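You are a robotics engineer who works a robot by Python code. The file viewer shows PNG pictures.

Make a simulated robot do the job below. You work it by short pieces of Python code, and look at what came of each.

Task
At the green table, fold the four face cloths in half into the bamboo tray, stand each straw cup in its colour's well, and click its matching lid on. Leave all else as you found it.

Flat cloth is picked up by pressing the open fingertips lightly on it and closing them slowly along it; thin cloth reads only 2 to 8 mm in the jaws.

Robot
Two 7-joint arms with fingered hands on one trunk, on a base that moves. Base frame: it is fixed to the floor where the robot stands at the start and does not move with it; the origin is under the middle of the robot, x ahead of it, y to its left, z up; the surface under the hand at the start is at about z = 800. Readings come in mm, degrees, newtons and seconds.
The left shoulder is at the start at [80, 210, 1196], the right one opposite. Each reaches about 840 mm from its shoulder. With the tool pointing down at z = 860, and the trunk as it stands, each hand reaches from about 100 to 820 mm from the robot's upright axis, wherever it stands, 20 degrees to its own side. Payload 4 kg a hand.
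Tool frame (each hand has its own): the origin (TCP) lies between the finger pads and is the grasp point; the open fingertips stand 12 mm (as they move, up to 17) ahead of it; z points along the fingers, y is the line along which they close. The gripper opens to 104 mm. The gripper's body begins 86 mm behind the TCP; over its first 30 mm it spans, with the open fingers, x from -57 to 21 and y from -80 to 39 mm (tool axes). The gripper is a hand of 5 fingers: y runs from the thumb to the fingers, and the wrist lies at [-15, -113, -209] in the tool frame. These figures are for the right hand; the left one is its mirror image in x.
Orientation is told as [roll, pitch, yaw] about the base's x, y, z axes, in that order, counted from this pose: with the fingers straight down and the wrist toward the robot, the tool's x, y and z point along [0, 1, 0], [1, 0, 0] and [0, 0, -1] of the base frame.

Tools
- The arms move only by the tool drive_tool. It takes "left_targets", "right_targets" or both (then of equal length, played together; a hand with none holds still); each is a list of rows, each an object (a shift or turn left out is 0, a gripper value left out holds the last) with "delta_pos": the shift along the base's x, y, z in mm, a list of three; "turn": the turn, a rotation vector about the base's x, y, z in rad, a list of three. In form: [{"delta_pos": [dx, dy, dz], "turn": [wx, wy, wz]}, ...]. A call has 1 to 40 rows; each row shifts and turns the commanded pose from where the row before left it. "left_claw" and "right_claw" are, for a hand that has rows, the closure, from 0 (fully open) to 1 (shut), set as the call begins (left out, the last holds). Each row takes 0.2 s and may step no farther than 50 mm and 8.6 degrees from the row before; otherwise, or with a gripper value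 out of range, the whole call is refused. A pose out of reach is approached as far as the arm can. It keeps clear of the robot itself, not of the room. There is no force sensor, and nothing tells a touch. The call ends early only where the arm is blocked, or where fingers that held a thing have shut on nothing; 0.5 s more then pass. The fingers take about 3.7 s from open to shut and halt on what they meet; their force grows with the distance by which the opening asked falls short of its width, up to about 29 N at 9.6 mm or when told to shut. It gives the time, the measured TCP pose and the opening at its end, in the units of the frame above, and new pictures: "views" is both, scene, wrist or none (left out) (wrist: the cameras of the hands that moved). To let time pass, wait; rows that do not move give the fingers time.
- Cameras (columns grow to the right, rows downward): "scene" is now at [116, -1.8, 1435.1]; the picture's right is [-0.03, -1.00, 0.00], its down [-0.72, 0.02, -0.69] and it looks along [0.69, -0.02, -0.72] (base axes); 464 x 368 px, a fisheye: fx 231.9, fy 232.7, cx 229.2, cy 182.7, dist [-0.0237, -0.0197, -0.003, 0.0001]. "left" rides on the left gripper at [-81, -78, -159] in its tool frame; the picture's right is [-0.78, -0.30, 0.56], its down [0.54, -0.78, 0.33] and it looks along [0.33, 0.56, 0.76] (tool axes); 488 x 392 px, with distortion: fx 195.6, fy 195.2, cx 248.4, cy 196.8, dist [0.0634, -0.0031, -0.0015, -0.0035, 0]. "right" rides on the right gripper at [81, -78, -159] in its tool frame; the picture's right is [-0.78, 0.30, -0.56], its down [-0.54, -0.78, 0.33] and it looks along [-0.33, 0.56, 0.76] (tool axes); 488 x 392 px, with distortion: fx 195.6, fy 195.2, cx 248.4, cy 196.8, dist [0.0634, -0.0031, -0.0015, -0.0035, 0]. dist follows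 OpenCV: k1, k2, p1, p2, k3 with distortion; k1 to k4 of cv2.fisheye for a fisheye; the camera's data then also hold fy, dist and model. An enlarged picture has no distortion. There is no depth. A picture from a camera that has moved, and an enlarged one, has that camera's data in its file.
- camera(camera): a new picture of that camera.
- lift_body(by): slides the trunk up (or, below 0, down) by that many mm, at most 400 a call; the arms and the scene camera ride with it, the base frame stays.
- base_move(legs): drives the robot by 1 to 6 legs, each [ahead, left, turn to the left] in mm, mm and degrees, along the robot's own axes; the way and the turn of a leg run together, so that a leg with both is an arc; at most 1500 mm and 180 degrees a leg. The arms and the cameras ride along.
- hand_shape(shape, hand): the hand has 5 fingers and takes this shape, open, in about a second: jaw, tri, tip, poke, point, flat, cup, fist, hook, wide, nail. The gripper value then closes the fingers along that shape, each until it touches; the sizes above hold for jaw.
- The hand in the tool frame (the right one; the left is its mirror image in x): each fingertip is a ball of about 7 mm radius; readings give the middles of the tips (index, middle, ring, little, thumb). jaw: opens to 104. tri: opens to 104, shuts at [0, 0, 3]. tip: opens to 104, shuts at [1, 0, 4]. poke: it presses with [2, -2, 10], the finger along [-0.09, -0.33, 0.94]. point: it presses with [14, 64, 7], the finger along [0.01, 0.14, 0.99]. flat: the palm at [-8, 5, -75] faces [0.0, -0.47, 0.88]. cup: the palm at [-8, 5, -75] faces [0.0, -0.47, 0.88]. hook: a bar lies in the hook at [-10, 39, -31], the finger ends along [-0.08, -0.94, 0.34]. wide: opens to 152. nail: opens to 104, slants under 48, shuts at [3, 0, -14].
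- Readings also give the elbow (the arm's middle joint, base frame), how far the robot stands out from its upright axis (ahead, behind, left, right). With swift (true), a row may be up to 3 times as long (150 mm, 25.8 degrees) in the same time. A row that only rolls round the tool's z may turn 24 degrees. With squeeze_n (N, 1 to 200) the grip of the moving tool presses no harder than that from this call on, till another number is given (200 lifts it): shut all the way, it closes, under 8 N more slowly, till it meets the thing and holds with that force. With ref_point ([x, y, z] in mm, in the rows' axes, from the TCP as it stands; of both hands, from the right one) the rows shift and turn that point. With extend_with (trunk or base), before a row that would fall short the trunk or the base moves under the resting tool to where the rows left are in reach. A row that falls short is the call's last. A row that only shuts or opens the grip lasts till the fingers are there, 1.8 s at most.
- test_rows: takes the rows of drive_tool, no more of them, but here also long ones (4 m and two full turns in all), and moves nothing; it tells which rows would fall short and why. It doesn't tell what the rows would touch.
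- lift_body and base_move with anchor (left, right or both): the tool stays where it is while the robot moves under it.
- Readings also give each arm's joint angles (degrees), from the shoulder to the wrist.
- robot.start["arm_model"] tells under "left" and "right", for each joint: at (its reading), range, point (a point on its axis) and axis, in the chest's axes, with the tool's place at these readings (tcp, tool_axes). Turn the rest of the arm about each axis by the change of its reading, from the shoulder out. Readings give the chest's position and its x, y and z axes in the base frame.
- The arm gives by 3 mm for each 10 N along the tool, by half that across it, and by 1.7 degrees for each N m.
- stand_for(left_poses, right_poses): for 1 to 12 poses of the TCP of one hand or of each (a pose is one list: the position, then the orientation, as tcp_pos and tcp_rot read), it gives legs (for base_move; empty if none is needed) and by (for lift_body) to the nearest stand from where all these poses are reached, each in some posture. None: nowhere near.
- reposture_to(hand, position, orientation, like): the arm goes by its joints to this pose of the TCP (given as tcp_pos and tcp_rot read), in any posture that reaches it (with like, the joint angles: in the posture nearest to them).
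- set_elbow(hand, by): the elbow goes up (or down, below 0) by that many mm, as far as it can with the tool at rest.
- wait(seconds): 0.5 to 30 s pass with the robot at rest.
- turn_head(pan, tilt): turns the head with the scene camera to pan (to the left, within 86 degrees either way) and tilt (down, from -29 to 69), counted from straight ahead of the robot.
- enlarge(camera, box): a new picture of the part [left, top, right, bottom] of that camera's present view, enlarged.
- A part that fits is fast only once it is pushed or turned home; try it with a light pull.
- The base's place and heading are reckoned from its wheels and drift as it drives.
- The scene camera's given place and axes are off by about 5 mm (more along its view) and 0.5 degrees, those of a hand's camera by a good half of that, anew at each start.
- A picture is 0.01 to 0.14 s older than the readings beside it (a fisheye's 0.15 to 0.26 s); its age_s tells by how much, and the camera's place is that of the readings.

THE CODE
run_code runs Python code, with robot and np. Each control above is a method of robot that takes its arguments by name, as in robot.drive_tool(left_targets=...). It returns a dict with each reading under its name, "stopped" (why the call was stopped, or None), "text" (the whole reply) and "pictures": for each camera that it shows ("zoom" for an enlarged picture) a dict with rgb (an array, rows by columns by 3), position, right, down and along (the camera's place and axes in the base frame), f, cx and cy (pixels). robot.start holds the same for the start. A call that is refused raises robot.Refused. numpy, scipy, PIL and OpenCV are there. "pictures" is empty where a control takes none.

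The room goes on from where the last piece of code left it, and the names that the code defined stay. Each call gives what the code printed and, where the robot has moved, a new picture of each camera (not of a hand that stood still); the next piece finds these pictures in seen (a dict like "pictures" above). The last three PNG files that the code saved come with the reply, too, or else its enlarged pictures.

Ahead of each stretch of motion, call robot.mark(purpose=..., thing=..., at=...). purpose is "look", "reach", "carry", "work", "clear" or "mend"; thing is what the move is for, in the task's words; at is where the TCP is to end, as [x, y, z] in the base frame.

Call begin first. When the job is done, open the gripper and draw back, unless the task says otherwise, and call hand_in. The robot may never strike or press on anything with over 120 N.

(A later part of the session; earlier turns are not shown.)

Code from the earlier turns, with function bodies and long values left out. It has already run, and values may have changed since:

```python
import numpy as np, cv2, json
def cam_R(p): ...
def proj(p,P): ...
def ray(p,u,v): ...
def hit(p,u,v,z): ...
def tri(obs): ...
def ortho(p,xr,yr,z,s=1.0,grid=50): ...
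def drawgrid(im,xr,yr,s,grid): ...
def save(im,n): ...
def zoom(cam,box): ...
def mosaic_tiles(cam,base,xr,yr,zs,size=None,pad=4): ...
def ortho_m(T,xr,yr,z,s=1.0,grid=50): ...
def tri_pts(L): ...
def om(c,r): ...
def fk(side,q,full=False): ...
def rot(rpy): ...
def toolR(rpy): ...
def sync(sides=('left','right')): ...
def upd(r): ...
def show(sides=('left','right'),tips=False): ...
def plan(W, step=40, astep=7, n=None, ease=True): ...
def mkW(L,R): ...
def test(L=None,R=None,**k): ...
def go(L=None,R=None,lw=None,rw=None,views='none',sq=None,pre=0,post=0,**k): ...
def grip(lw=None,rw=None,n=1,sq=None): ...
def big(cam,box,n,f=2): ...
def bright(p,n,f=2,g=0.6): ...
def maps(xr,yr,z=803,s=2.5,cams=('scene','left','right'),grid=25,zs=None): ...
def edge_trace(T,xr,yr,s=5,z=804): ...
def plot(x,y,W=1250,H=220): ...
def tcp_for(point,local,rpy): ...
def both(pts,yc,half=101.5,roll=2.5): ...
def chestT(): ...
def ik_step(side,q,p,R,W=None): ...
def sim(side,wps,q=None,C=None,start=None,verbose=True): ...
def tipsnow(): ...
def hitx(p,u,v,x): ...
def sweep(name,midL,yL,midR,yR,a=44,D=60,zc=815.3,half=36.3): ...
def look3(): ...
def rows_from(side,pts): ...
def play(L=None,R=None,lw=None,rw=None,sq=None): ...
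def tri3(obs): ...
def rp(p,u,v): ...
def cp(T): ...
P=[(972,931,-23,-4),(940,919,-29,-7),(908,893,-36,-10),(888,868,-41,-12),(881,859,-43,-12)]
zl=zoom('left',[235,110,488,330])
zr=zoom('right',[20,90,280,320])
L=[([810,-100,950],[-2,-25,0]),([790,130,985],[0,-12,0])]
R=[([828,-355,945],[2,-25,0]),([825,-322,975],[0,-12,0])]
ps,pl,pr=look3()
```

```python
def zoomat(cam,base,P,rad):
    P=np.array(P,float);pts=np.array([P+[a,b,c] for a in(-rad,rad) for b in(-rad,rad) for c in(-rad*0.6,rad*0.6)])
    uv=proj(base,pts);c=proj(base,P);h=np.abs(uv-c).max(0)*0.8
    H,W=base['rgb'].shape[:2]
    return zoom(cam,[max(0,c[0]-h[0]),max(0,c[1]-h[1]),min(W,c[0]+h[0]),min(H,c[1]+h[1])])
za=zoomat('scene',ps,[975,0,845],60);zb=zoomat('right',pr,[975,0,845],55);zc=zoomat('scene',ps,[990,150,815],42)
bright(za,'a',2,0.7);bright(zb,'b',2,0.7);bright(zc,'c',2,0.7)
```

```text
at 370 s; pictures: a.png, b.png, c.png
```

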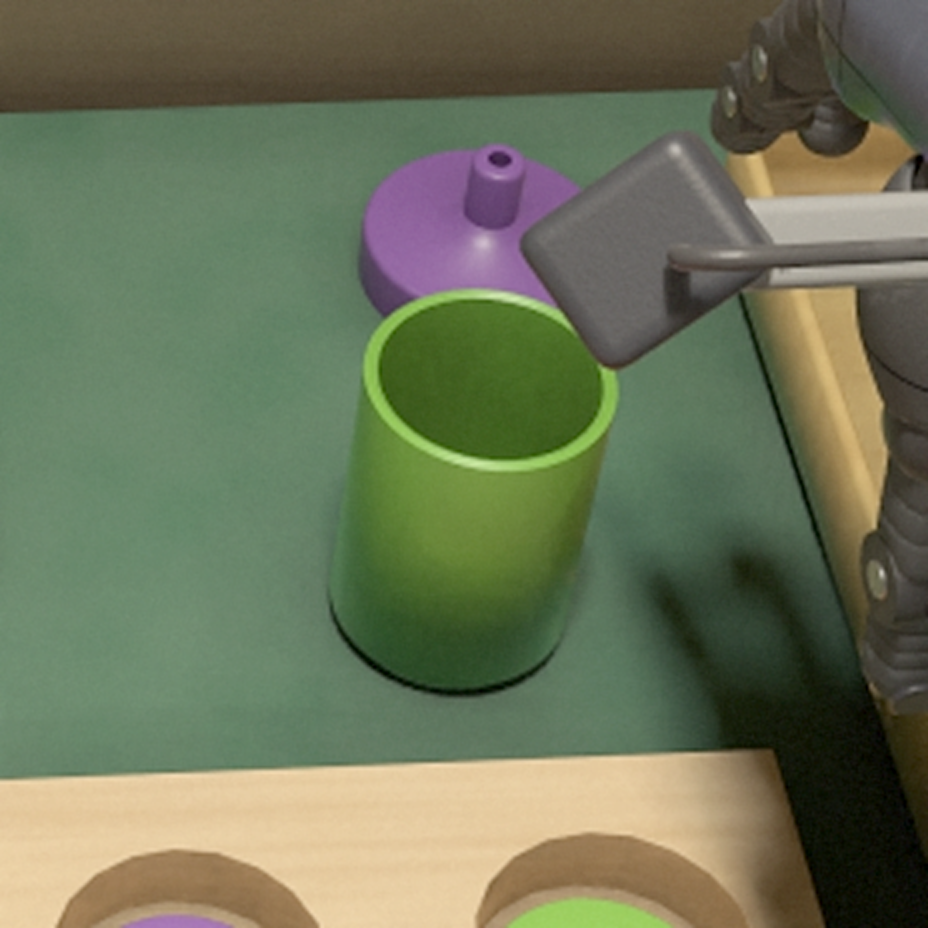

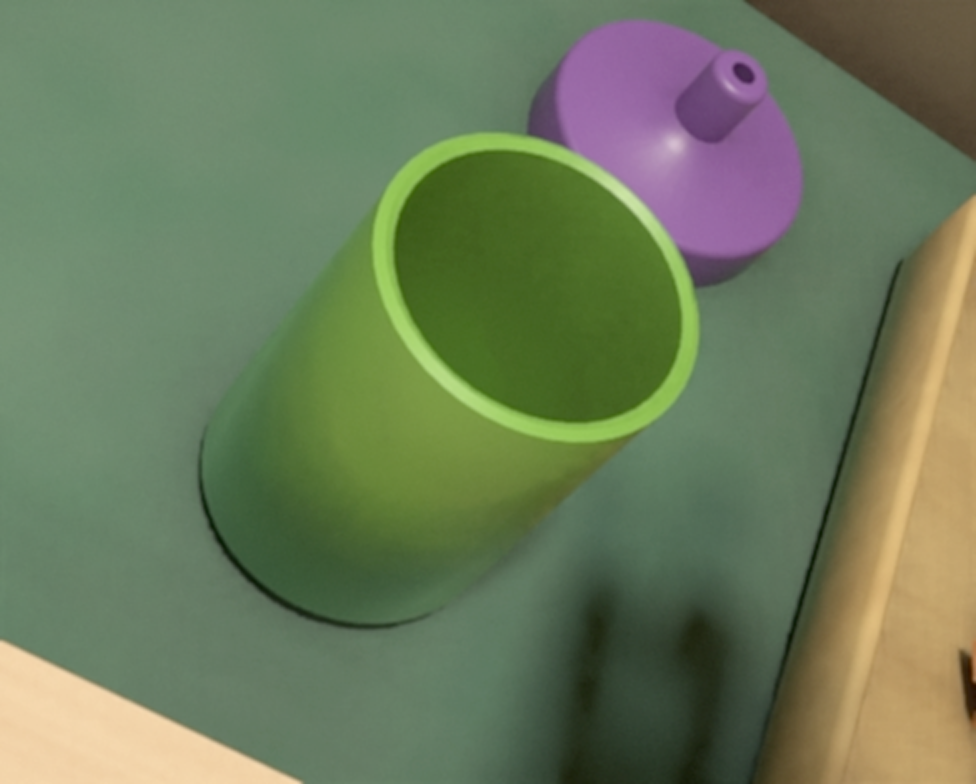

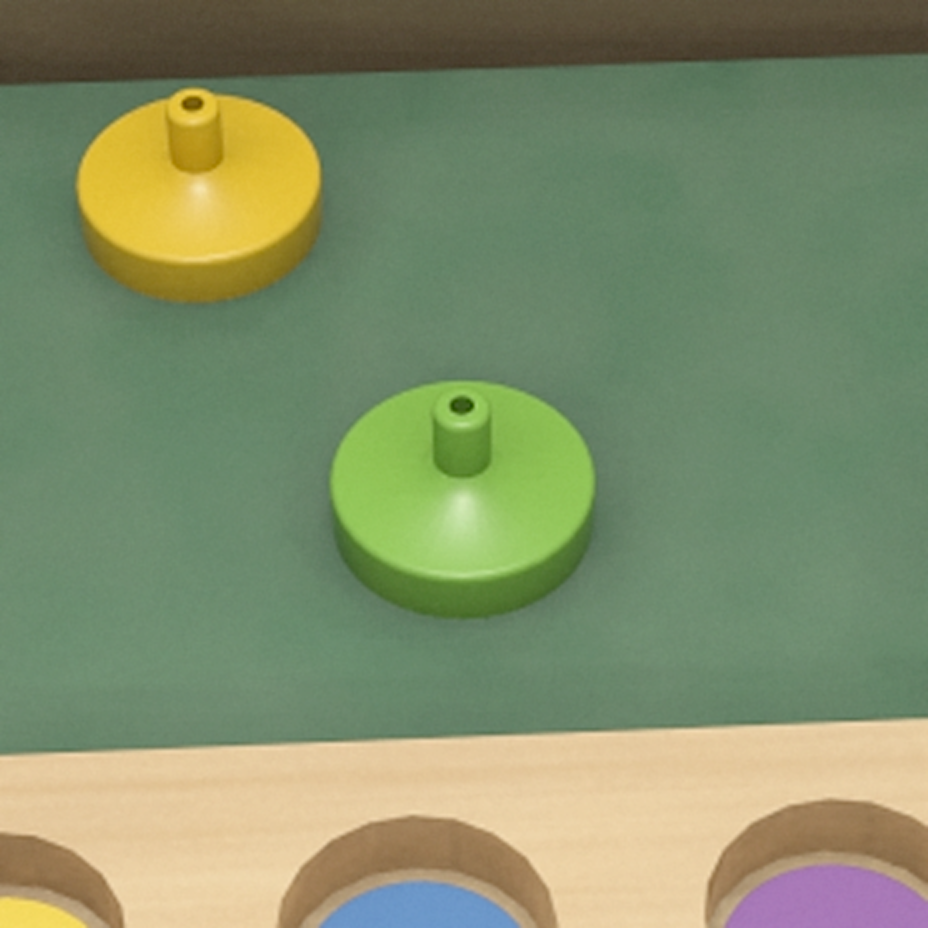

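```python
from scipy.ndimage import map_coordinates,gaussian_filter
from scipy.optimize import least_squares
def hits(p,uv,z): return np.array([hit(p,u,v,z) for u,v in uv])
def cfit(p,c,R,win=2.0,ang=(0,360),fixR=False,it=4,sign=0,N=90,out=False):
    """fit a level circle at height c[2]; win: search half width in mm; sign: +1 brighter outside, -1 darker outside"""
    im=gaussian_filter(p['rgb'].astype(float),(0.8,0.8,0));c=np.array(c,float);H,W=im.shape[:2]
    th=np.radians(np.linspace(ang[0],ang[1],N,endpoint=False));e=np.stack([np.cos(th),np.sin(th),0*th],1)
    for k in range(it):
        w=win if k==0 else max(win*0.55**k,0.7);s=np.linspace(-w,w,41)
        P=c+e[:,None,:]*(R+s)[None,:,None];uv=proj(p,P)
        ok=((uv[...,0]>1)&(uv[...,0]<W-2)&(uv[...,1]>1)&(uv[...,1]<H-2)).all(1)
        V=np.stack([map_coordinates(im[...,j],[uv[...,1],uv[...,0]],order=1,mode='nearest') for j in range(3)],-1)
        D=np.gradient(V,axis=1);g=np.linalg.norm(D,axis=2) if sign==0 else sign*D.sum(2)
        j=g.argmax(1);gm=g.max(1)/(s[1]-s[0]);ok&=(j>0)&(j<40)&(gm>0.25*np.median(gm))
        Q=P[np.arange(N),j][ok];U=uv[np.arange(N),j][ok]
        f=(lambda x:np.hypot(Q[:,0]-x[0],Q[:,1]-x[1])-R) if fixR else (lambda x:np.hypot(Q[:,0]-x[0],Q[:,1]-x[1])-x[2])
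        r=least_squares(f,[c[0],c[1]]+([] if fixR else [R]),loss='cauchy',f_scale=0.25)
        c[:2]=r.x[:2]
        if not fixR: R=r.x[2]
    res=(c.round(2),round(float(R),2),'n %d/%d'%((np.abs(r.fun)<0.4).sum(),N),'mad %.2f'%np.median(np.abs(r.fun)))
    return res+(U,) if out else res
def draw(p,circles,name,f=2,g=0.7):
    im=cv2.resize((255*(p['rgb']/255.)**g).astype(np.uint8),None,fx=f,fy=f,interpolation=cv2.INTER_CUBIC)
    for c,R in circles:
        th=np.linspace(0,2*np.pi,60);uv=(proj(p,np.array(c,float)+R*np.stack([np.cos(th),np.sin(th),0*th],1))+0.5)*f-0.5
        for q in uv: cv2.circle(im,(int(round(q[0])),int(round(q[1]))),1,(255,0,255),-1)
    save(im,name+'.png')
X,_=tri3([rp(za,490,381),rp(zb,539,286)]);print(X,_)
for z in(880,884,888,892):
    print(z,'scene',cfit(za,hit(za,245,190.5,z),24,sign=1),'right',cfit(zb,hit(zb,269.5,143,z),24,sign=1))
print('base scene',hits(za,np.array([[331,603],[380,668],[457,692],[530,670],[560,635]])/2,800))
print('base right',hits(zb,np.array([[201,462],[225,545],[290,606],[370,626],[440,610]])/2,800))
def c3(Q):
    r=least_squares(lambda x:np.hypot(Q[:,0]-x[0],Q[:,1]-x[1])-x[2],[Q[:,0].mean()+10,Q[:,1].mean(),25]);return r.x.round(2)
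print(c3(hits(za,np.array([[331,603],[380,668],[457,692],[530,670],[560,635]])/2,800)),c3(hits(zb,np.array([[201,462],[225,545],[290,606],[370,626],[440,610]])/2,800)))
```

```text
[942.8  11.4 912.4] [2.4, 2.4]
880 scene (array([971.9,   0.6, 880. ]), 24.78, 'n 79/90', 'mad 0.10') right (array([973.5,   6.5, 880. ]), 24.41, 'n 88/90', 'mad 0.07')
884 scene (array([968.1,   1.7, 884. ]), 24.6, 'n 79/90', 'mad 0.10') right (array([970.2,   7.2, 884. ]), 23.99, 'n 88/90', 'mad 0.07')
888 scene (array([964.3,   2.9, 888. ]), 24.42, 'n 79/90', 'mad 0.10') right (array([966.8,   8. , 888. ]), 23.58, 'n 88/90', 'mad 0.07')
892 scene (array([960.5,   4.1, 892. ]), 24.24, 'n 80/90', 'mad 0.10') right (array([963.4,   8.7, 892. ]), 23.16, 'n 89/90', 'mad 0.07')
base scene [[974.6  26.8 800. ]
 [954.5  17.9 800. ]
 [946.8   1.  800. ]
 [952.8 -17.2 800. ]
 [963.1 -26.1 800. ]]
base right [[965.1  31.2 800. ]
 [953.2  20.6 800. ]
 [948.7   6.  800. ]
 [952.5  -7.9 800. ]
 [961.8 -18.  800. ]]
[974.6  -0.8  27.6] [976.9   5.7  28.1]
at 370 s; pictures: none, as the robot has not moved
```

```python
WY={'red':340,'yellow':251,'blue':163,'purple':74,'green':-15}
zr1=zoomat('right',pr,[850,-15,815],62);zl1=zoomat('left',pl,[845,345,815],62);zs1=zoomat('scene',ps,[845,345,815],62)
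bright(zr1,'a',2,0.9);bright(zl1,'b',2,0.8);bright(zs1,'c',2,0.9)
```

```text
at 370 s; pictures: a.png, b.png, c.png
```

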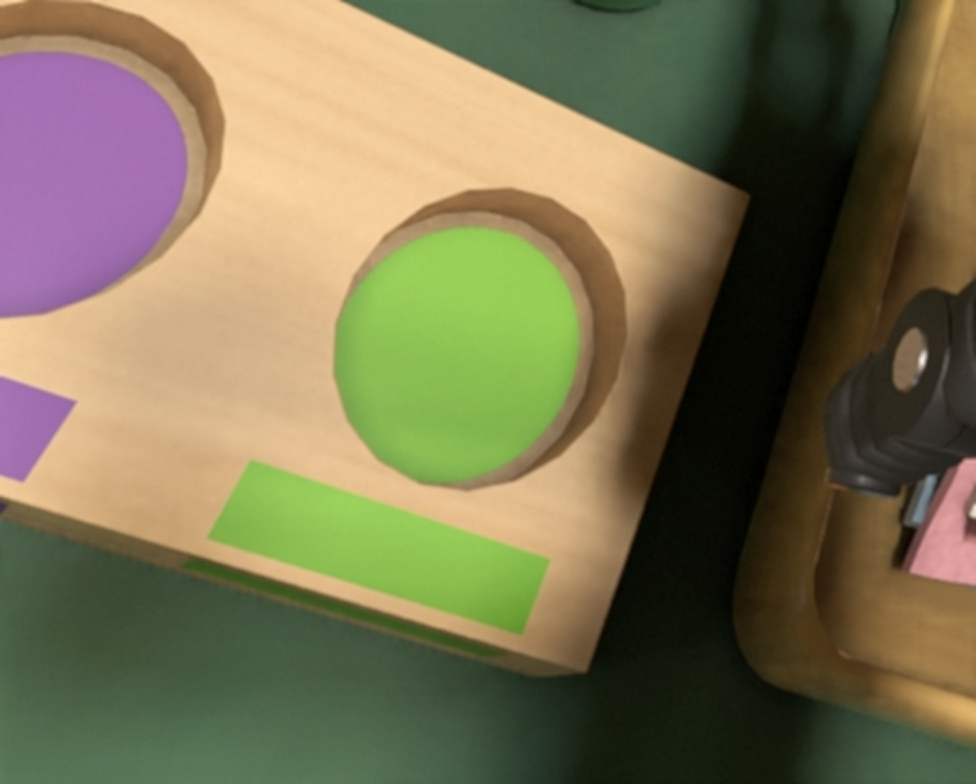

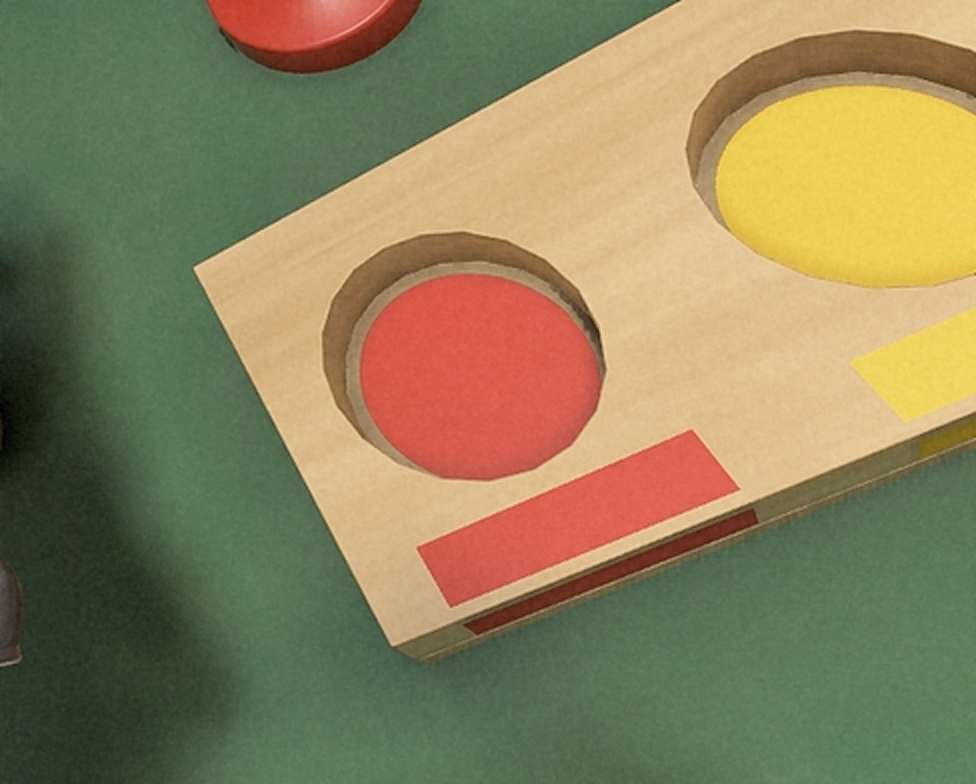

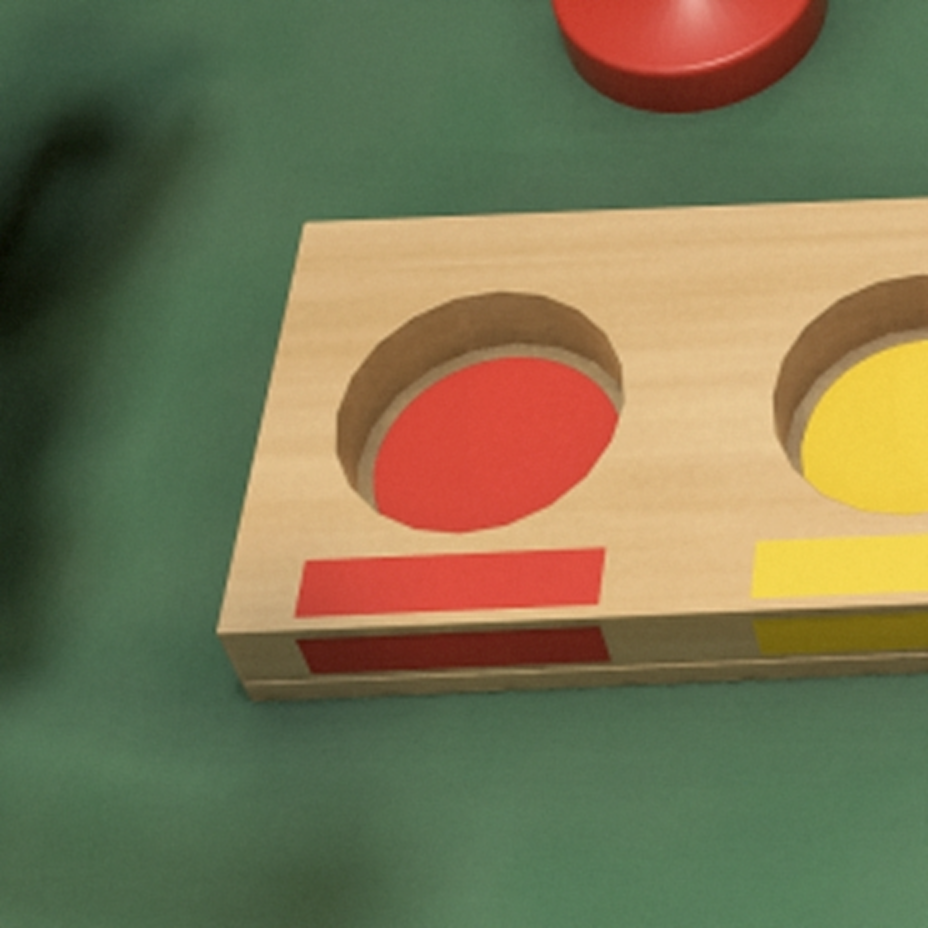

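```python
def height_at(p,u,v,xy):
    o=np.array(p['position'],float);d=ray(p,u,v);t=(np.array(xy[:2])-o[:2])@d[:2]/(d[:2]@d[:2]);return (o+t*d)
for p,b,t in((zs1,(253,701),(218,633)),(zl1,(423,661),(393,644)),(zr1,(533,677),(587,672))):
    B=hit(p,b[0]/2-.25,b[1]/2-.25,800);print(B,height_at(p,t[0]/2-.25,t[1]/2-.25,B))
ZR=820
W0={'red':(851,345),'yellow':(853,254),'blue':(855,165),'purple':(856,75),'green':(858,-14)}
WZ={}
for k,(x,y) in W0.items():
    for cam,b in(('scene',ps),('left',pl),('right',pr)):
        uv=proj(b,[x,y,ZR]);H,W=b['rgb'].shape[:2]
        if 25<uv[0]<W-25 and 20<uv[1]<H-20:
            z=zoomat(cam,b,[x,y,ZR],42);WZ[k,cam]=z
            print(k,cam,cfit(z,[x,y,ZR],30,win=7,sign=1,it=6))
```

```text
[800.2 386.6 800. ] [800.  386.9 827.2]
[804.4 393.7 800. ] [804.4 393.7 824.6]
[811.1 -52.6 800. ] [810.9 -52.6 829.6]
red scene (array([855.1, 345.5, 820. ]), 29.47, 'n 83/90', 'mad 0.11')
red left (array([856.9, 350.1, 820. ]), 30.08, 'n 90/90', 'mad 0.11')
yellow scene (array([856.7, 255.2, 820. ]), 29.58, 'n 63/90', 'mad 0.09')
yellow left (array([858.4, 258.2, 820. ]), 30.13, 'n 89/90', 'mad 0.10')
blue scene (array([858.4, 164.7, 820. ]), 29.55, 'n 88/90', 'mad 0.11')
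purple scene (array([860. ,  74.1, 820. ]), 29.64, 'n 90/90', 'mad 0.11')
purple right (array([860.3,  81.6, 820. ]), 29.8, 'n 89/90', 'mad 0.11')
green scene (array([861.6, -16.6, 820. ]), 29.64, 'n 88/90', 'mad 0.11')
green right (array([861.7,  -9.5, 820. ]), 29.77, 'n 90/90', 'mad 0.10')
at 370 s; pictures: 1802_zoom.png, 1803_zoom.png, 1804_zoom.png
```

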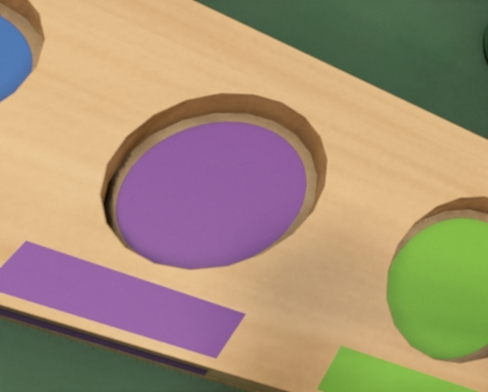

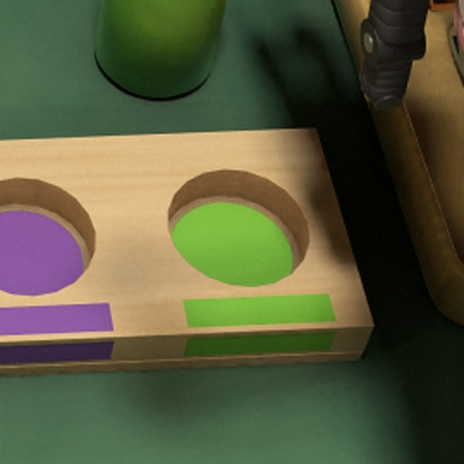

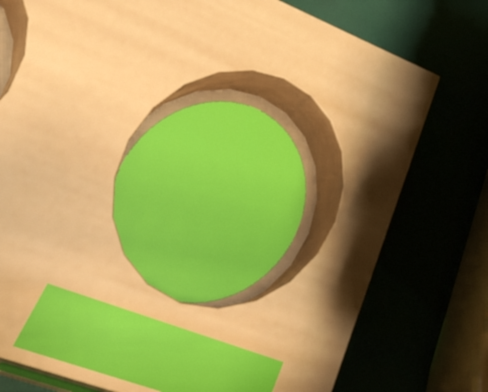

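```python
SB=np.array([3.3,6.4,0]);ZR=826.5;ZC=877
for k,g in dict(blue=(1085,372),yellow=(903,500),red=(838,692),purple=(950,738)).items():
    for cam,b in(('scene',ps),('left',pl)):
        z=zoomat(cam,b,[g[0],g[1],ZC-15],50);WZ['cup',k,cam]=z
        try: print(k,cam,cfit(z,np.array([g[0],g[1],ZC])-(SB if cam=='scene' else 0),24.8,win=9,sign=1,it=6,fixR=True))
        except Exception as e: print(k,cam,'fail')
im=np.vstack([np.hstack([cv2.resize(WZ['cup',k,cam]['rgb'],(300,270)) for k in('blue','yellow','red','purple')]) for cam in('scene','left')]);save((255*(im/255.)**0.7).astype(np.uint8),'a.png')
zg=zoomat('scene',ps,[990,157,815],36);zgl=zoomat('left',pl,[990,157,815],36);zgr=zoomat('right',pr,[990,157,815],36)
bright(zgl,'b',2,0.7);bright(zgr,'c',2,0.7)
```

```text
blue scene (array([1086. ,  370.3,  877. ]), 24.8, 'n 85/90', 'mad 0.11')
blue left (array([1092.2,  376.8,  877. ]), 24.8, 'n 48/90', 'mad 0.24')
yellow scene (array([903.9, 494.2, 877. ]), 24.8, 'n 49/90', 'mad 0.10')
yellow left (array([908.5, 501.8, 877. ]), 24.8, 'n 52/90', 'mad 0.14')
red scene (array([835.8, 687.2, 877. ]), 24.8, 'n 25/90', 'mad 0.35')
red left (array([839.9, 698.5, 877. ]), 24.8, 'n 49/90', 'mad 0.30')
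purple scene (array([949.8, 740.9, 877. ]), 24.8, 'n 32/90', 'mad 0.28')
purple left (array([950.5, 738.6, 877. ]), 24.8, 'n 37/90', 'mad 0.32')
at 370 s; pictures: a.png, b.png, c.png
```

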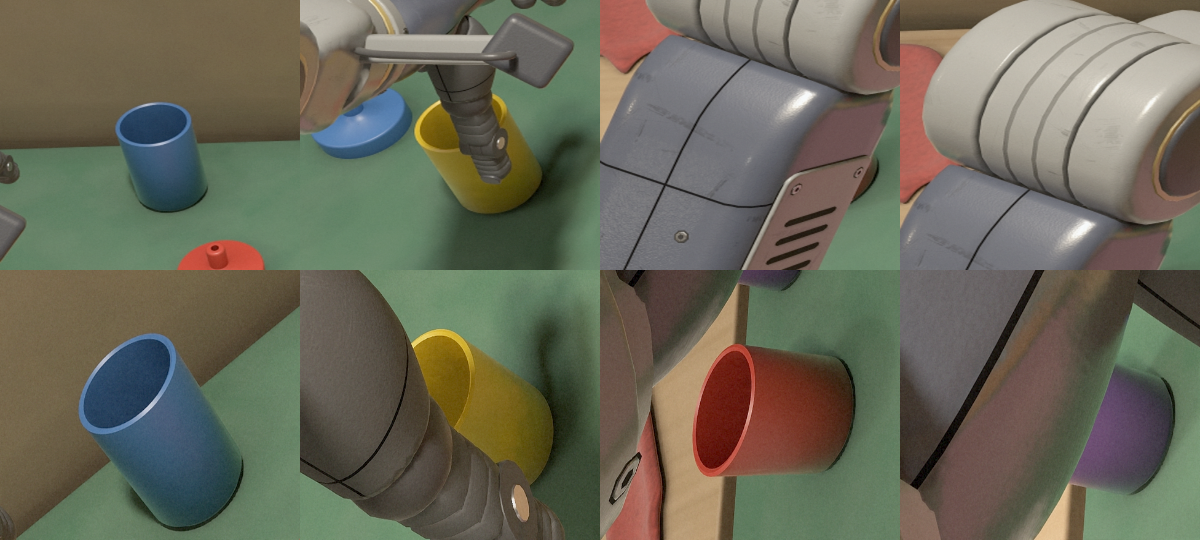

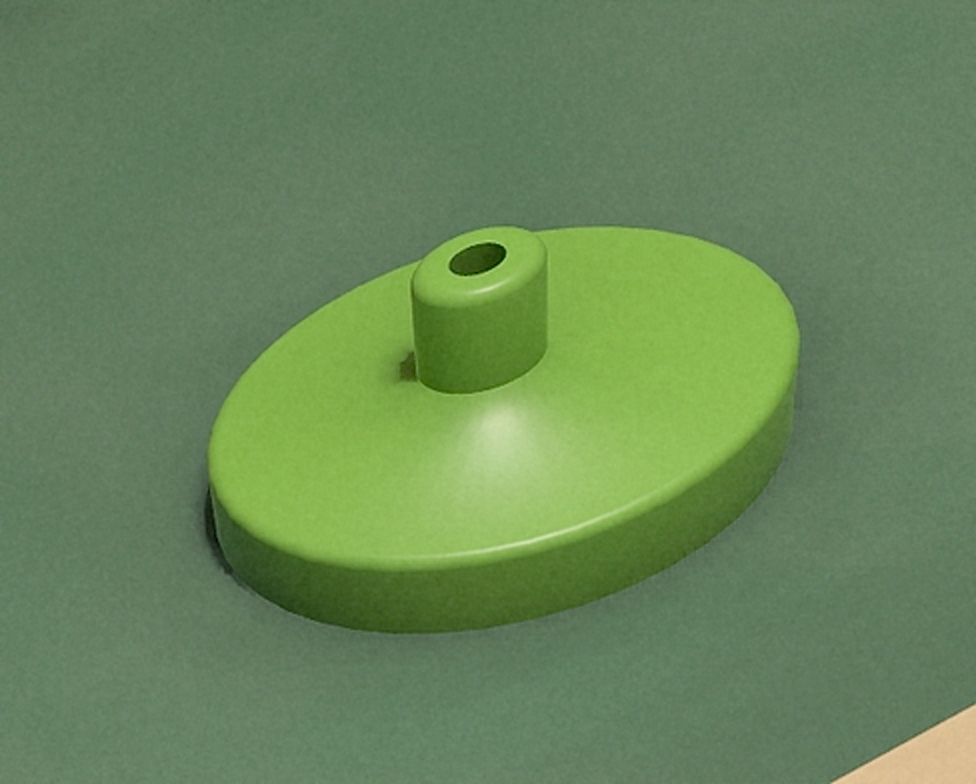

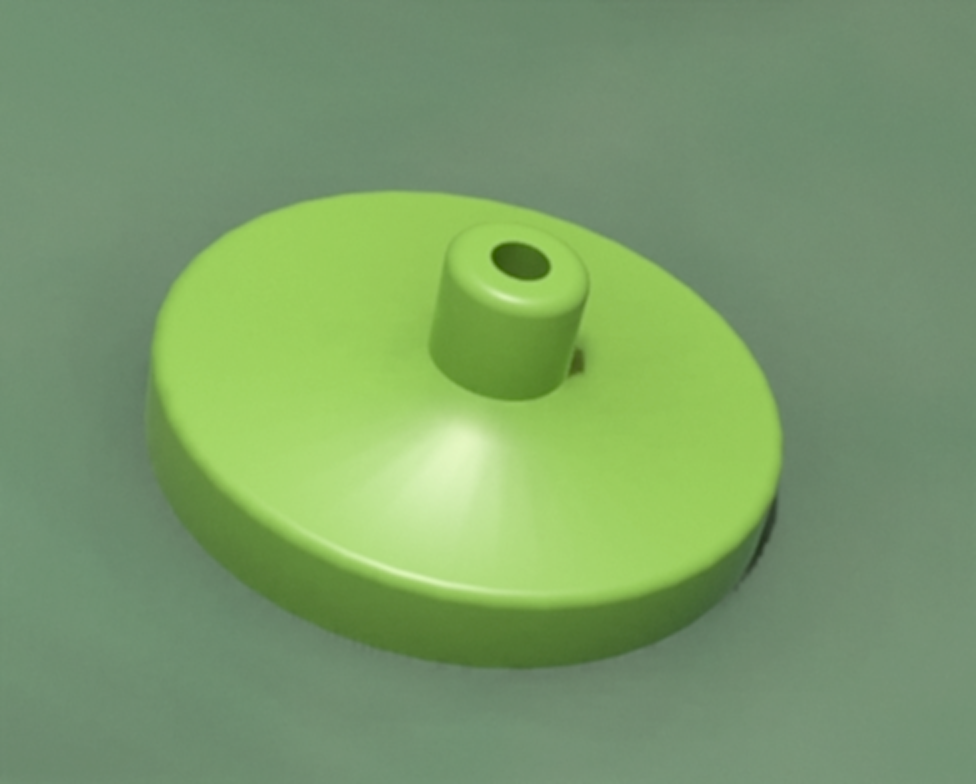

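```python
print('green lid hole',tri3([rp(zgl,477,258),rp(zgr,521,261)]))
CUP=dict(green=[977.3,5.7],yellow=[907.5,501],blue=[1089.5,376.7],red=[840,698],purple=[950,738])
WELL=dict(red=[854.3,350],yellow=[855.9,260.6],blue=[857.4,171.1],purple=[859,81.5],green=[860.4,-8.3])
robot.mark(purpose='reach',thing='green and yellow straw cups',at=CUP['green']+[862])
L=[([900,492,950],[0,-3,0]),(CUP['yellow']+[905],[0,0,0])];R=[([965,2,945],[0,-3,0]),(CUP['green']+[905],[0,0,0])]
go(L=L,R=R,lw=80,rw=80,step=25);show(tips=True)
def rim(side,g,z=877,name=None,win=5,R=24.8):
    b=robot.camera(camera=side)['pictures'][side];zz=zoomat(side,b,[g[0],g[1],z],44)
    r=cfit(zz,[g[0],g[1],z],R,win=win,sign=1,it=6,fixR=True);r2=cfit(zz,r[0],R,win=1.5,sign=1,it=3)
    print(side,'rim',r,'free',r2)
    if name: draw(zz,[(r[0],R)],name)
    return r[0]
cl=rim('left',CUP['yellow'],name='a');cr=rim('right',CUP['green'],name='b')
```

```text
green lid hole (array([993.7, 157.3, 839.2]), [0.6, 0.6])
t 371.8 stopped None base [334.7, 168.1, -0.2] out [720.0, 270.0, 480.0, 290.0] chest [334.2, 168.2, 1195.7]
left [907.0, 500.0, 904.8] [-0.1, 0.0, 0.0] w 77.4 err [-0.5 -1.  -0.2] elbow [521.0, 573.0, 996.0] q [56.1, 50.3, -58.6, 85.9, 38.7, -74.0, 9.2]
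   tips [[-8.9, 47.1, 4.1], [9.5, 46.1, 4.2], [24.8, -6.6, -55.3], [36.7, -8.0, -62.1], [-0.2, -47.6, 3.0]]
right [977.0, 5.3, 904.7] [0.0, 0.1, -0.1] w 79.2 err [-0.3 -0.4 -0.3] elbow [605.0, -64.0, 967.0] q [4.9, 44.1, -14.7, 73.3, 4.6, -79.4, 10.1]
   tips [[8.8, 47.7, 3.9], [-8.5, 47.6, 4.2], [-25.4, -7.2, -55.3], [-36.7, -7.8, -62.3], [-0.1, -48.1, 3.2]]
left rim (array([907.5, 501.5, 877. ]), 24.8, 'n 47/90', 'mad 0.17') free (array([907. , 501.7, 877. ]), 25.18, 'n 74/90', 'mad 0.04')
right rim (array([975.2,   6. , 877. ]), 24.8, 'n 69/90', 'mad 0.23') free (array([975.4,   6.1, 877. ]), 24.54, 'n 82/90', 'mad 0.09')
at 372 s; pictures: scene, right, left, a.png, b.png
```

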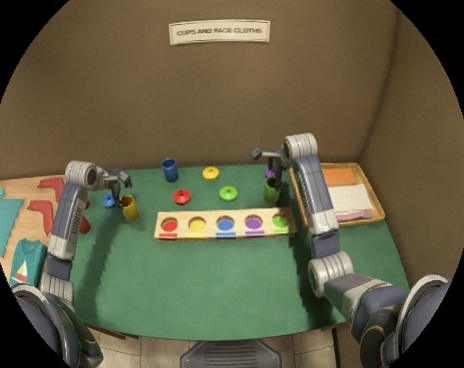

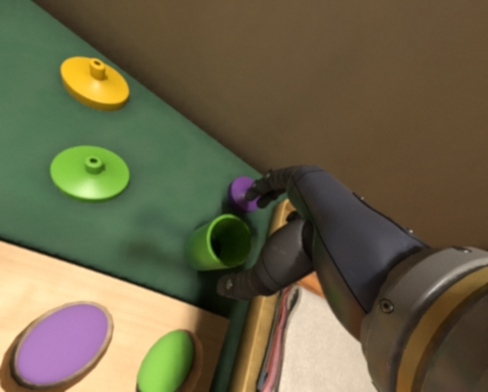

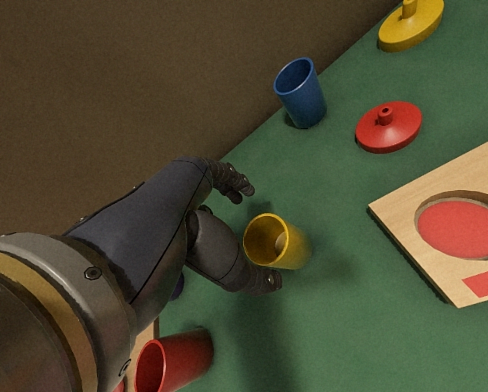

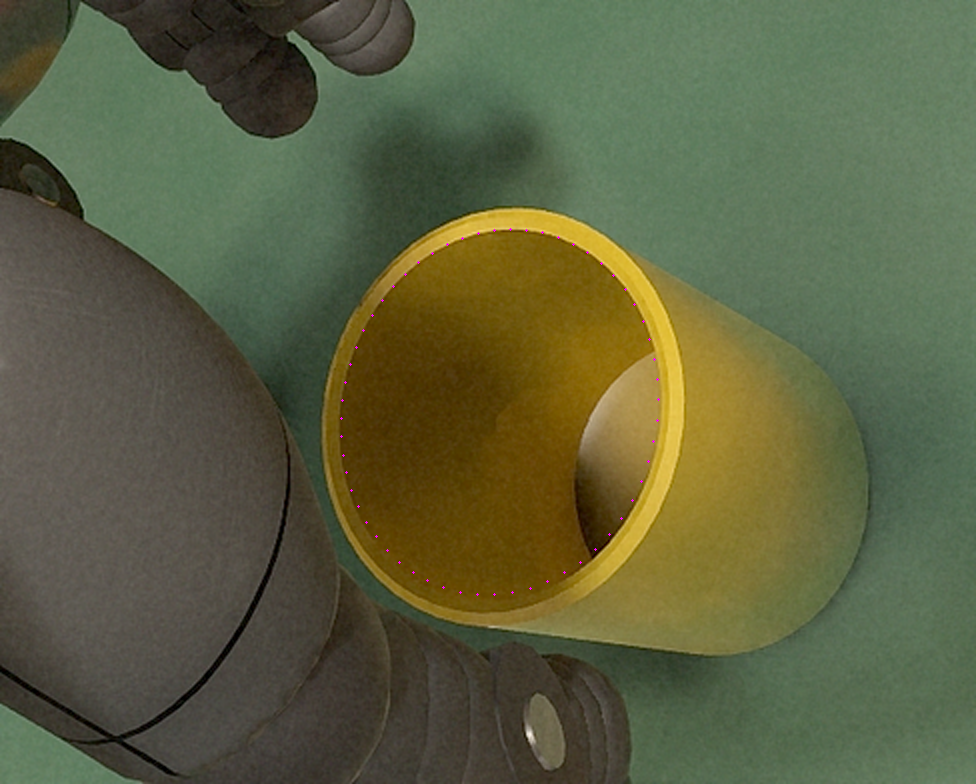

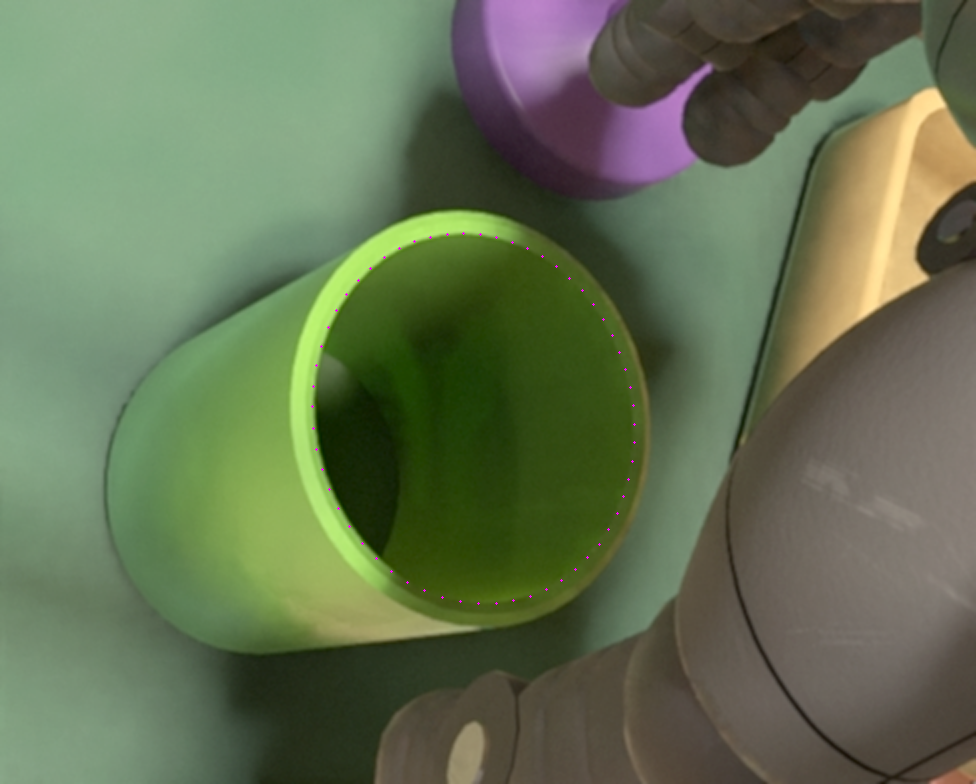

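```python
show(tips=True) if 'tips' in show.__code__.co_varnames else show()
ps,pl,pr=look3()
bright(ps,'s',2,0.8);bright(pl,'l',2,0.8);bright(pr,'r',2,0.8)
```

```text
t 371.8 stopped None base [334.7, 168.1, -0.2] out [720.0, 270.0, 480.0, 290.0] chest [334.2, 168.2, 1195.7]
left [907.0, 500.0, 904.8] [-0.1, 0.0, 0.0] w 77.4 err [-0.5 -1.  -0.2] elbow [521.0, 573.0, 996.0] q [56.1, 50.3, -58.6, 85.9, 38.7, -74.0, 9.2]
   tips [[-8.9, 47.1, 4.1], [9.5, 46.1, 4.2], [24.8, -6.6, -55.3], [36.7, -8.0, -62.1], [-0.2, -47.6, 3.0]]
right [977.0, 5.3, 904.7] [0.0, 0.1, -0.1] w 79.2 err [-0.3 -0.4 -0.3] elbow [605.0, -64.0, 967.0] q [4.9, 44.1, -14.7, 73.3, 4.6, -79.4, 10.1]
   tips [[8.8, 47.7, 3.9], [-8.5, 47.6, 4.2], [-25.4, -7.2, -55.3], [-36.7, -7.8, -62.3], [-0.1, -48.1, 3.2]]
at 372 s; pictures: s.png, l.png, r.png
```

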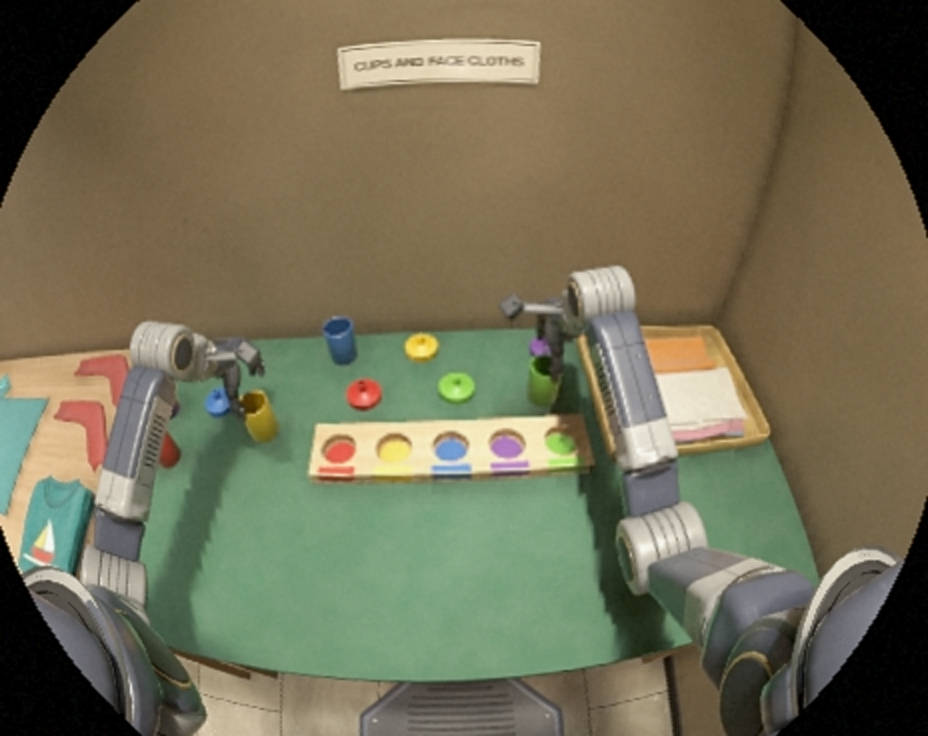

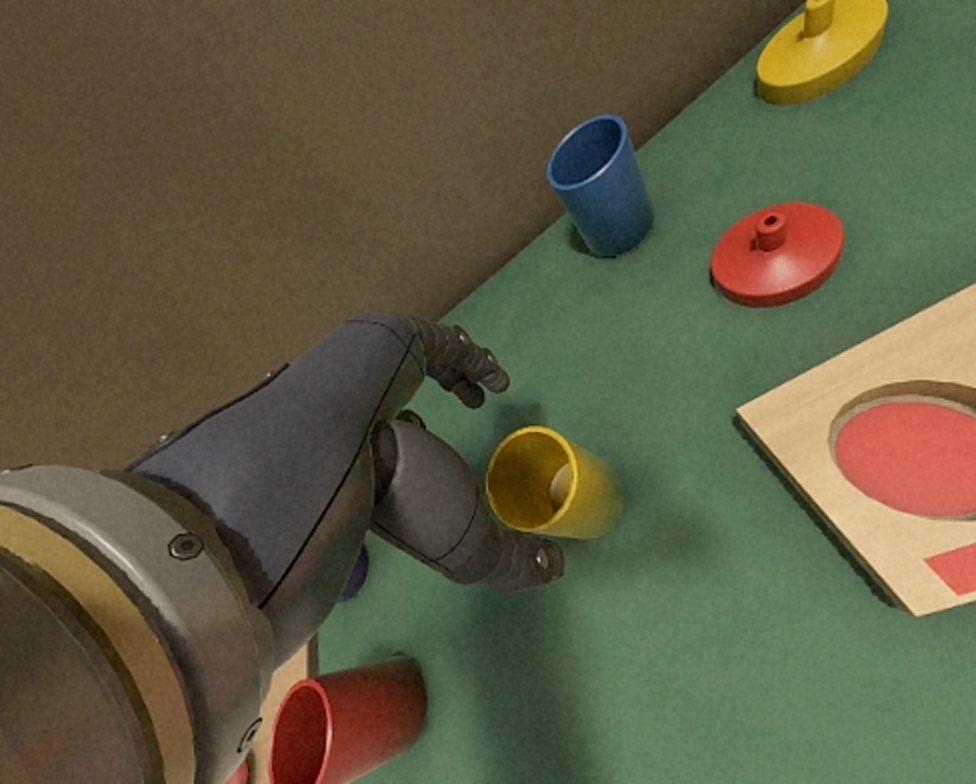

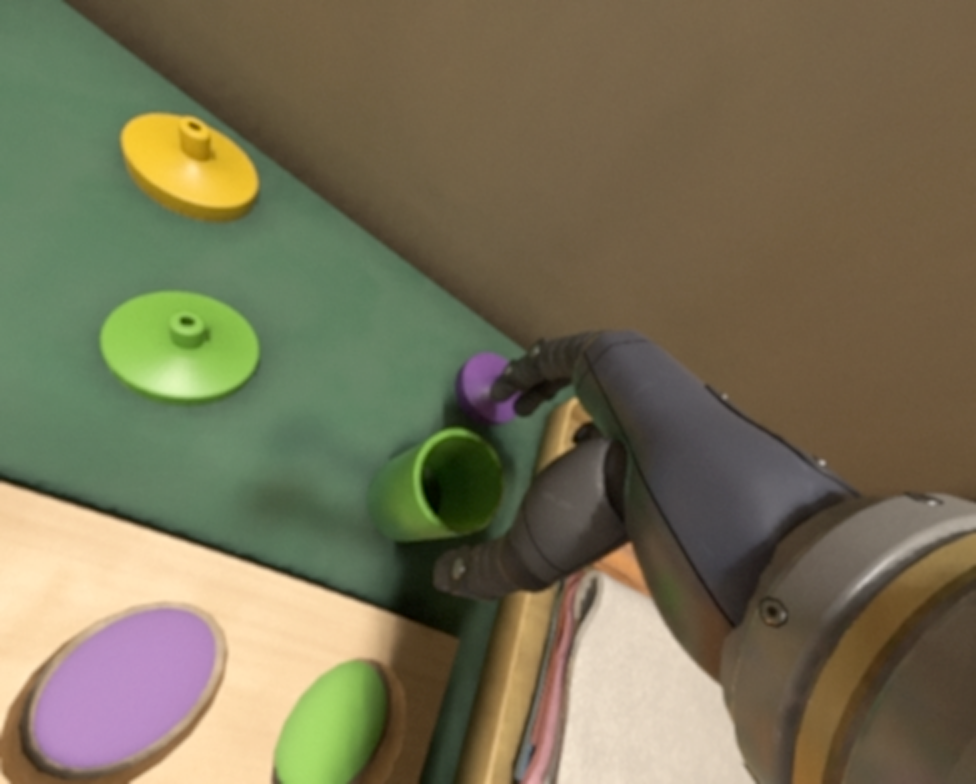

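```python
z1=zoomat('left',pl,[907,501,860],50);bright(z1,'z1',1,0.6)
z2=zoomat('right',pr,[976,6,860],50);bright(z2,'z2',1,0.5)
print(z1['position'],z1['rgb'].shape)
```

```text
[ 828.3  419.3 1064.1] (392, 488, 3)
at 372 s; pictures: z1.png, z2.png
```

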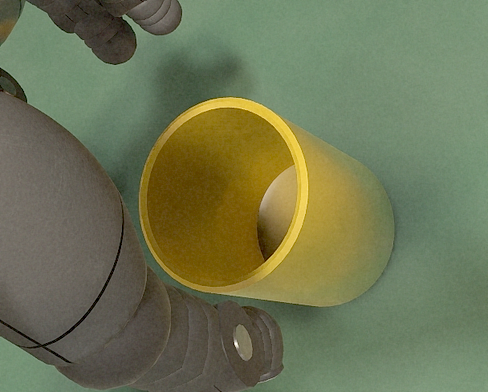

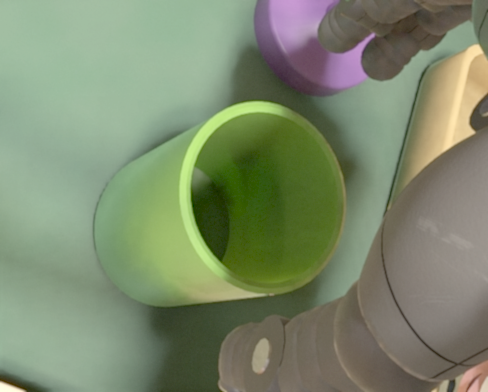

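```python
robot.mark(purpose='reach',thing='yellow and green straw cups',at=[906.7,501.3,862])
go(L=[([906.7,501.4,862],None)],R=[([976.0,6.0,862],None)],step=18)
grip(lw=40,rw=40,sq=10)
show(tips=True)
```

```text
t 374.4 stopped None base [334.7, 168.1, -0.2] out [710.0, 270.0, 460.0, 280.0] chest [334.2, 168.2, 1195.6]
left [906.5, 500.8, 862.5] [0.0, 0.0, 0.1] w 48.0 err [-0.2 -0.6  0.5] elbow [508.0, 560.0, 978.0] q [56.9, 45.4, -60.3, 83.3, 35.7, -68.6, 6.8]
   tips [[-8.6, 29.0, 3.7], [9.4, 32.1, 4.3], [25.3, -6.5, -62.0], [36.2, -8.0, -67.7], [0.3, -32.3, 3.5]]
right [976.2, 5.2, 861.8] [0.0, 0.0, -0.1] w 48.3 err [ 0.2 -0.8 -0.2] elbow [589.0, -63.0, 954.0] q [4.9, 40.1, -15.0, 70.7, 3.7, -72.9, 10.1]
   tips [[9.0, 30.2, 3.7], [-9.0, 28.8, 4.7], [-24.9, -6.9, -61.0], [-36.6, -6.8, -66.8], [-0.2, -33.9, 3.3]]
at 374 s; pictures: scene, right, left
```

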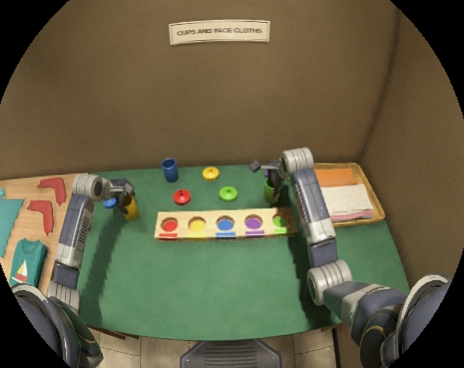

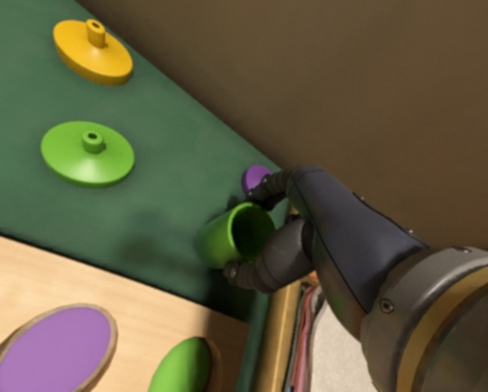

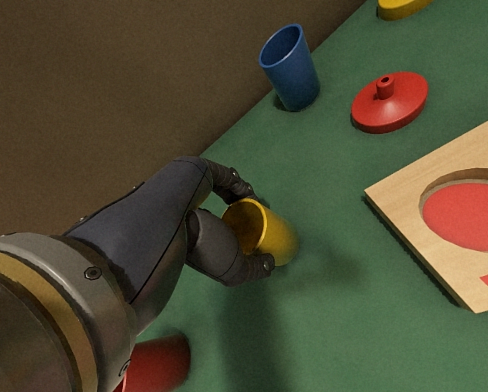

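```python
a=rim('left',[907,501],name='a',win=4)
b=rim('right',[976,6],name='b',win=4)
```

```text
left rim (array([910.6, 502.2, 877. ]), 24.8, 'n 60/90', 'mad 0.09') free (array([910.6, 502.6, 877. ]), 25.13, 'n 64/90', 'mad 0.11')
right rim (array([974.9,   5.4, 877. ]), 24.8, 'n 52/90', 'mad 0.09') free (array([974.8,   5.4, 877. ]), 24.73, 'n 52/90', 'mad 0.05')
at 374 s; pictures: a.png, b.png
```

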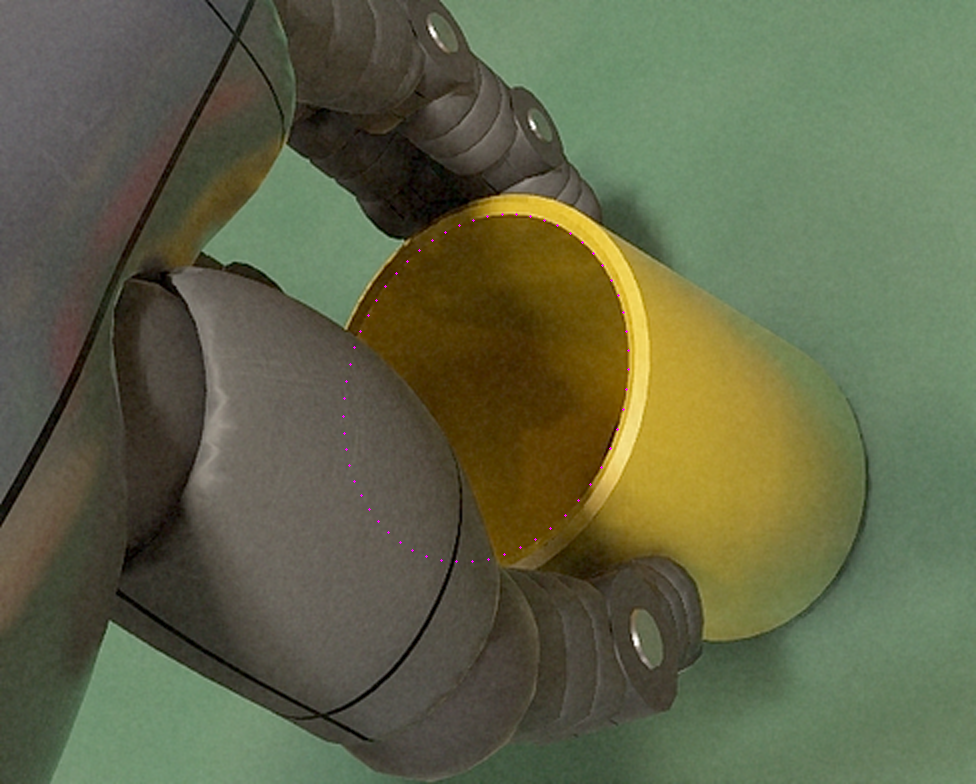

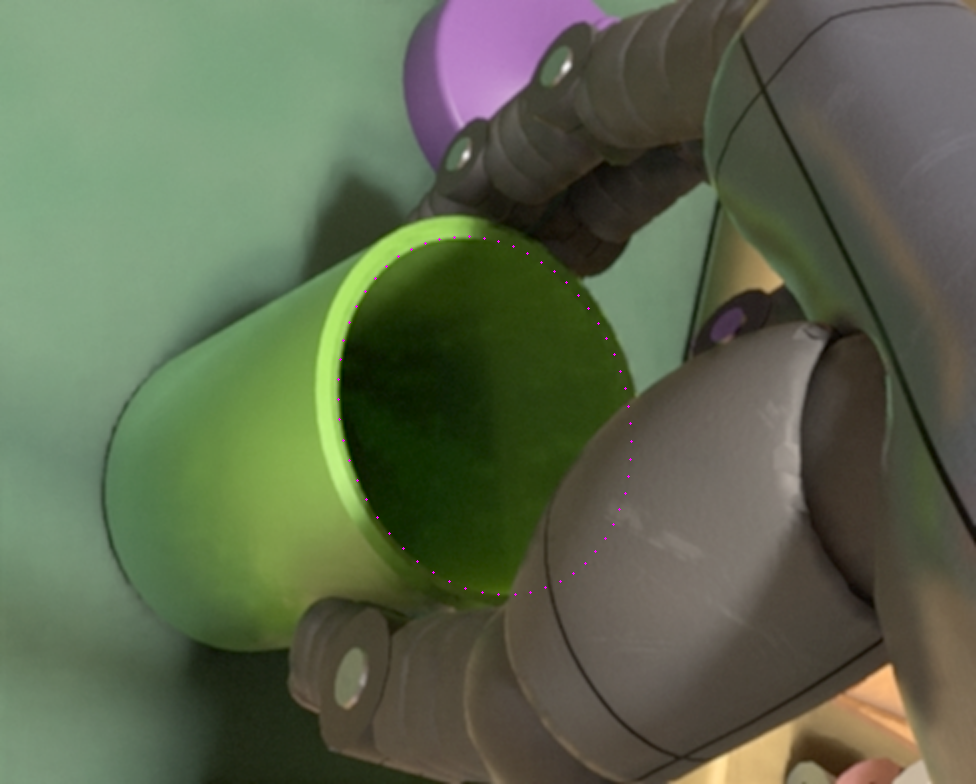

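```python
def cupfit(side,g,zb,name=None,win=4):
    b=robot.camera(camera=side)['pictures'][side];zz=zoomat(side,b,[g[0],g[1],zb+38],58)
    top=cfit(zz,[g[0],g[1],zb+77],24.8,win=win,sign=1,it=6,fixR=True)
    d=zz['position'][:2]-np.array(g[:2]);a0=np.degrees(np.arctan2(d[1],d[0]))
    bot=cfit(zz,[g[0],g[1],zb],27.8,win=win,sign=0,it=6,fixR=True,ang=(a0-75,a0+75))
    print(side,'top',top,'bot',bot,'tilt',np.degrees((top[0]-bot[0])[:2]/77))
    if name: draw(zz,[(top[0],24.8),(top[0],27.8),(bot[0],27.8)],name)
    return top[0],bot[0],zz
_=cupfit('left',[909,502],800,'a');_=cupfit('right',[975,5.5],800,'b')
```

```text
left top (array([910.6, 502.2, 877. ]), 24.8, 'n 60/90', 'mad 0.10') bot (array([908.9, 502.8, 800. ]), 27.8, 'n 66/90', 'mad 0.14') tilt [ 1.2 -0.5]
right top (array([974.8,   5.4, 877. ]), 24.8, 'n 46/90', 'mad 0.07') bot (array([974.8,   6.4, 800. ]), 27.8, 'n 70/90', 'mad 0.14') tilt [-0.  -0.8]
at 374 s; pictures: a.png, b.png
```

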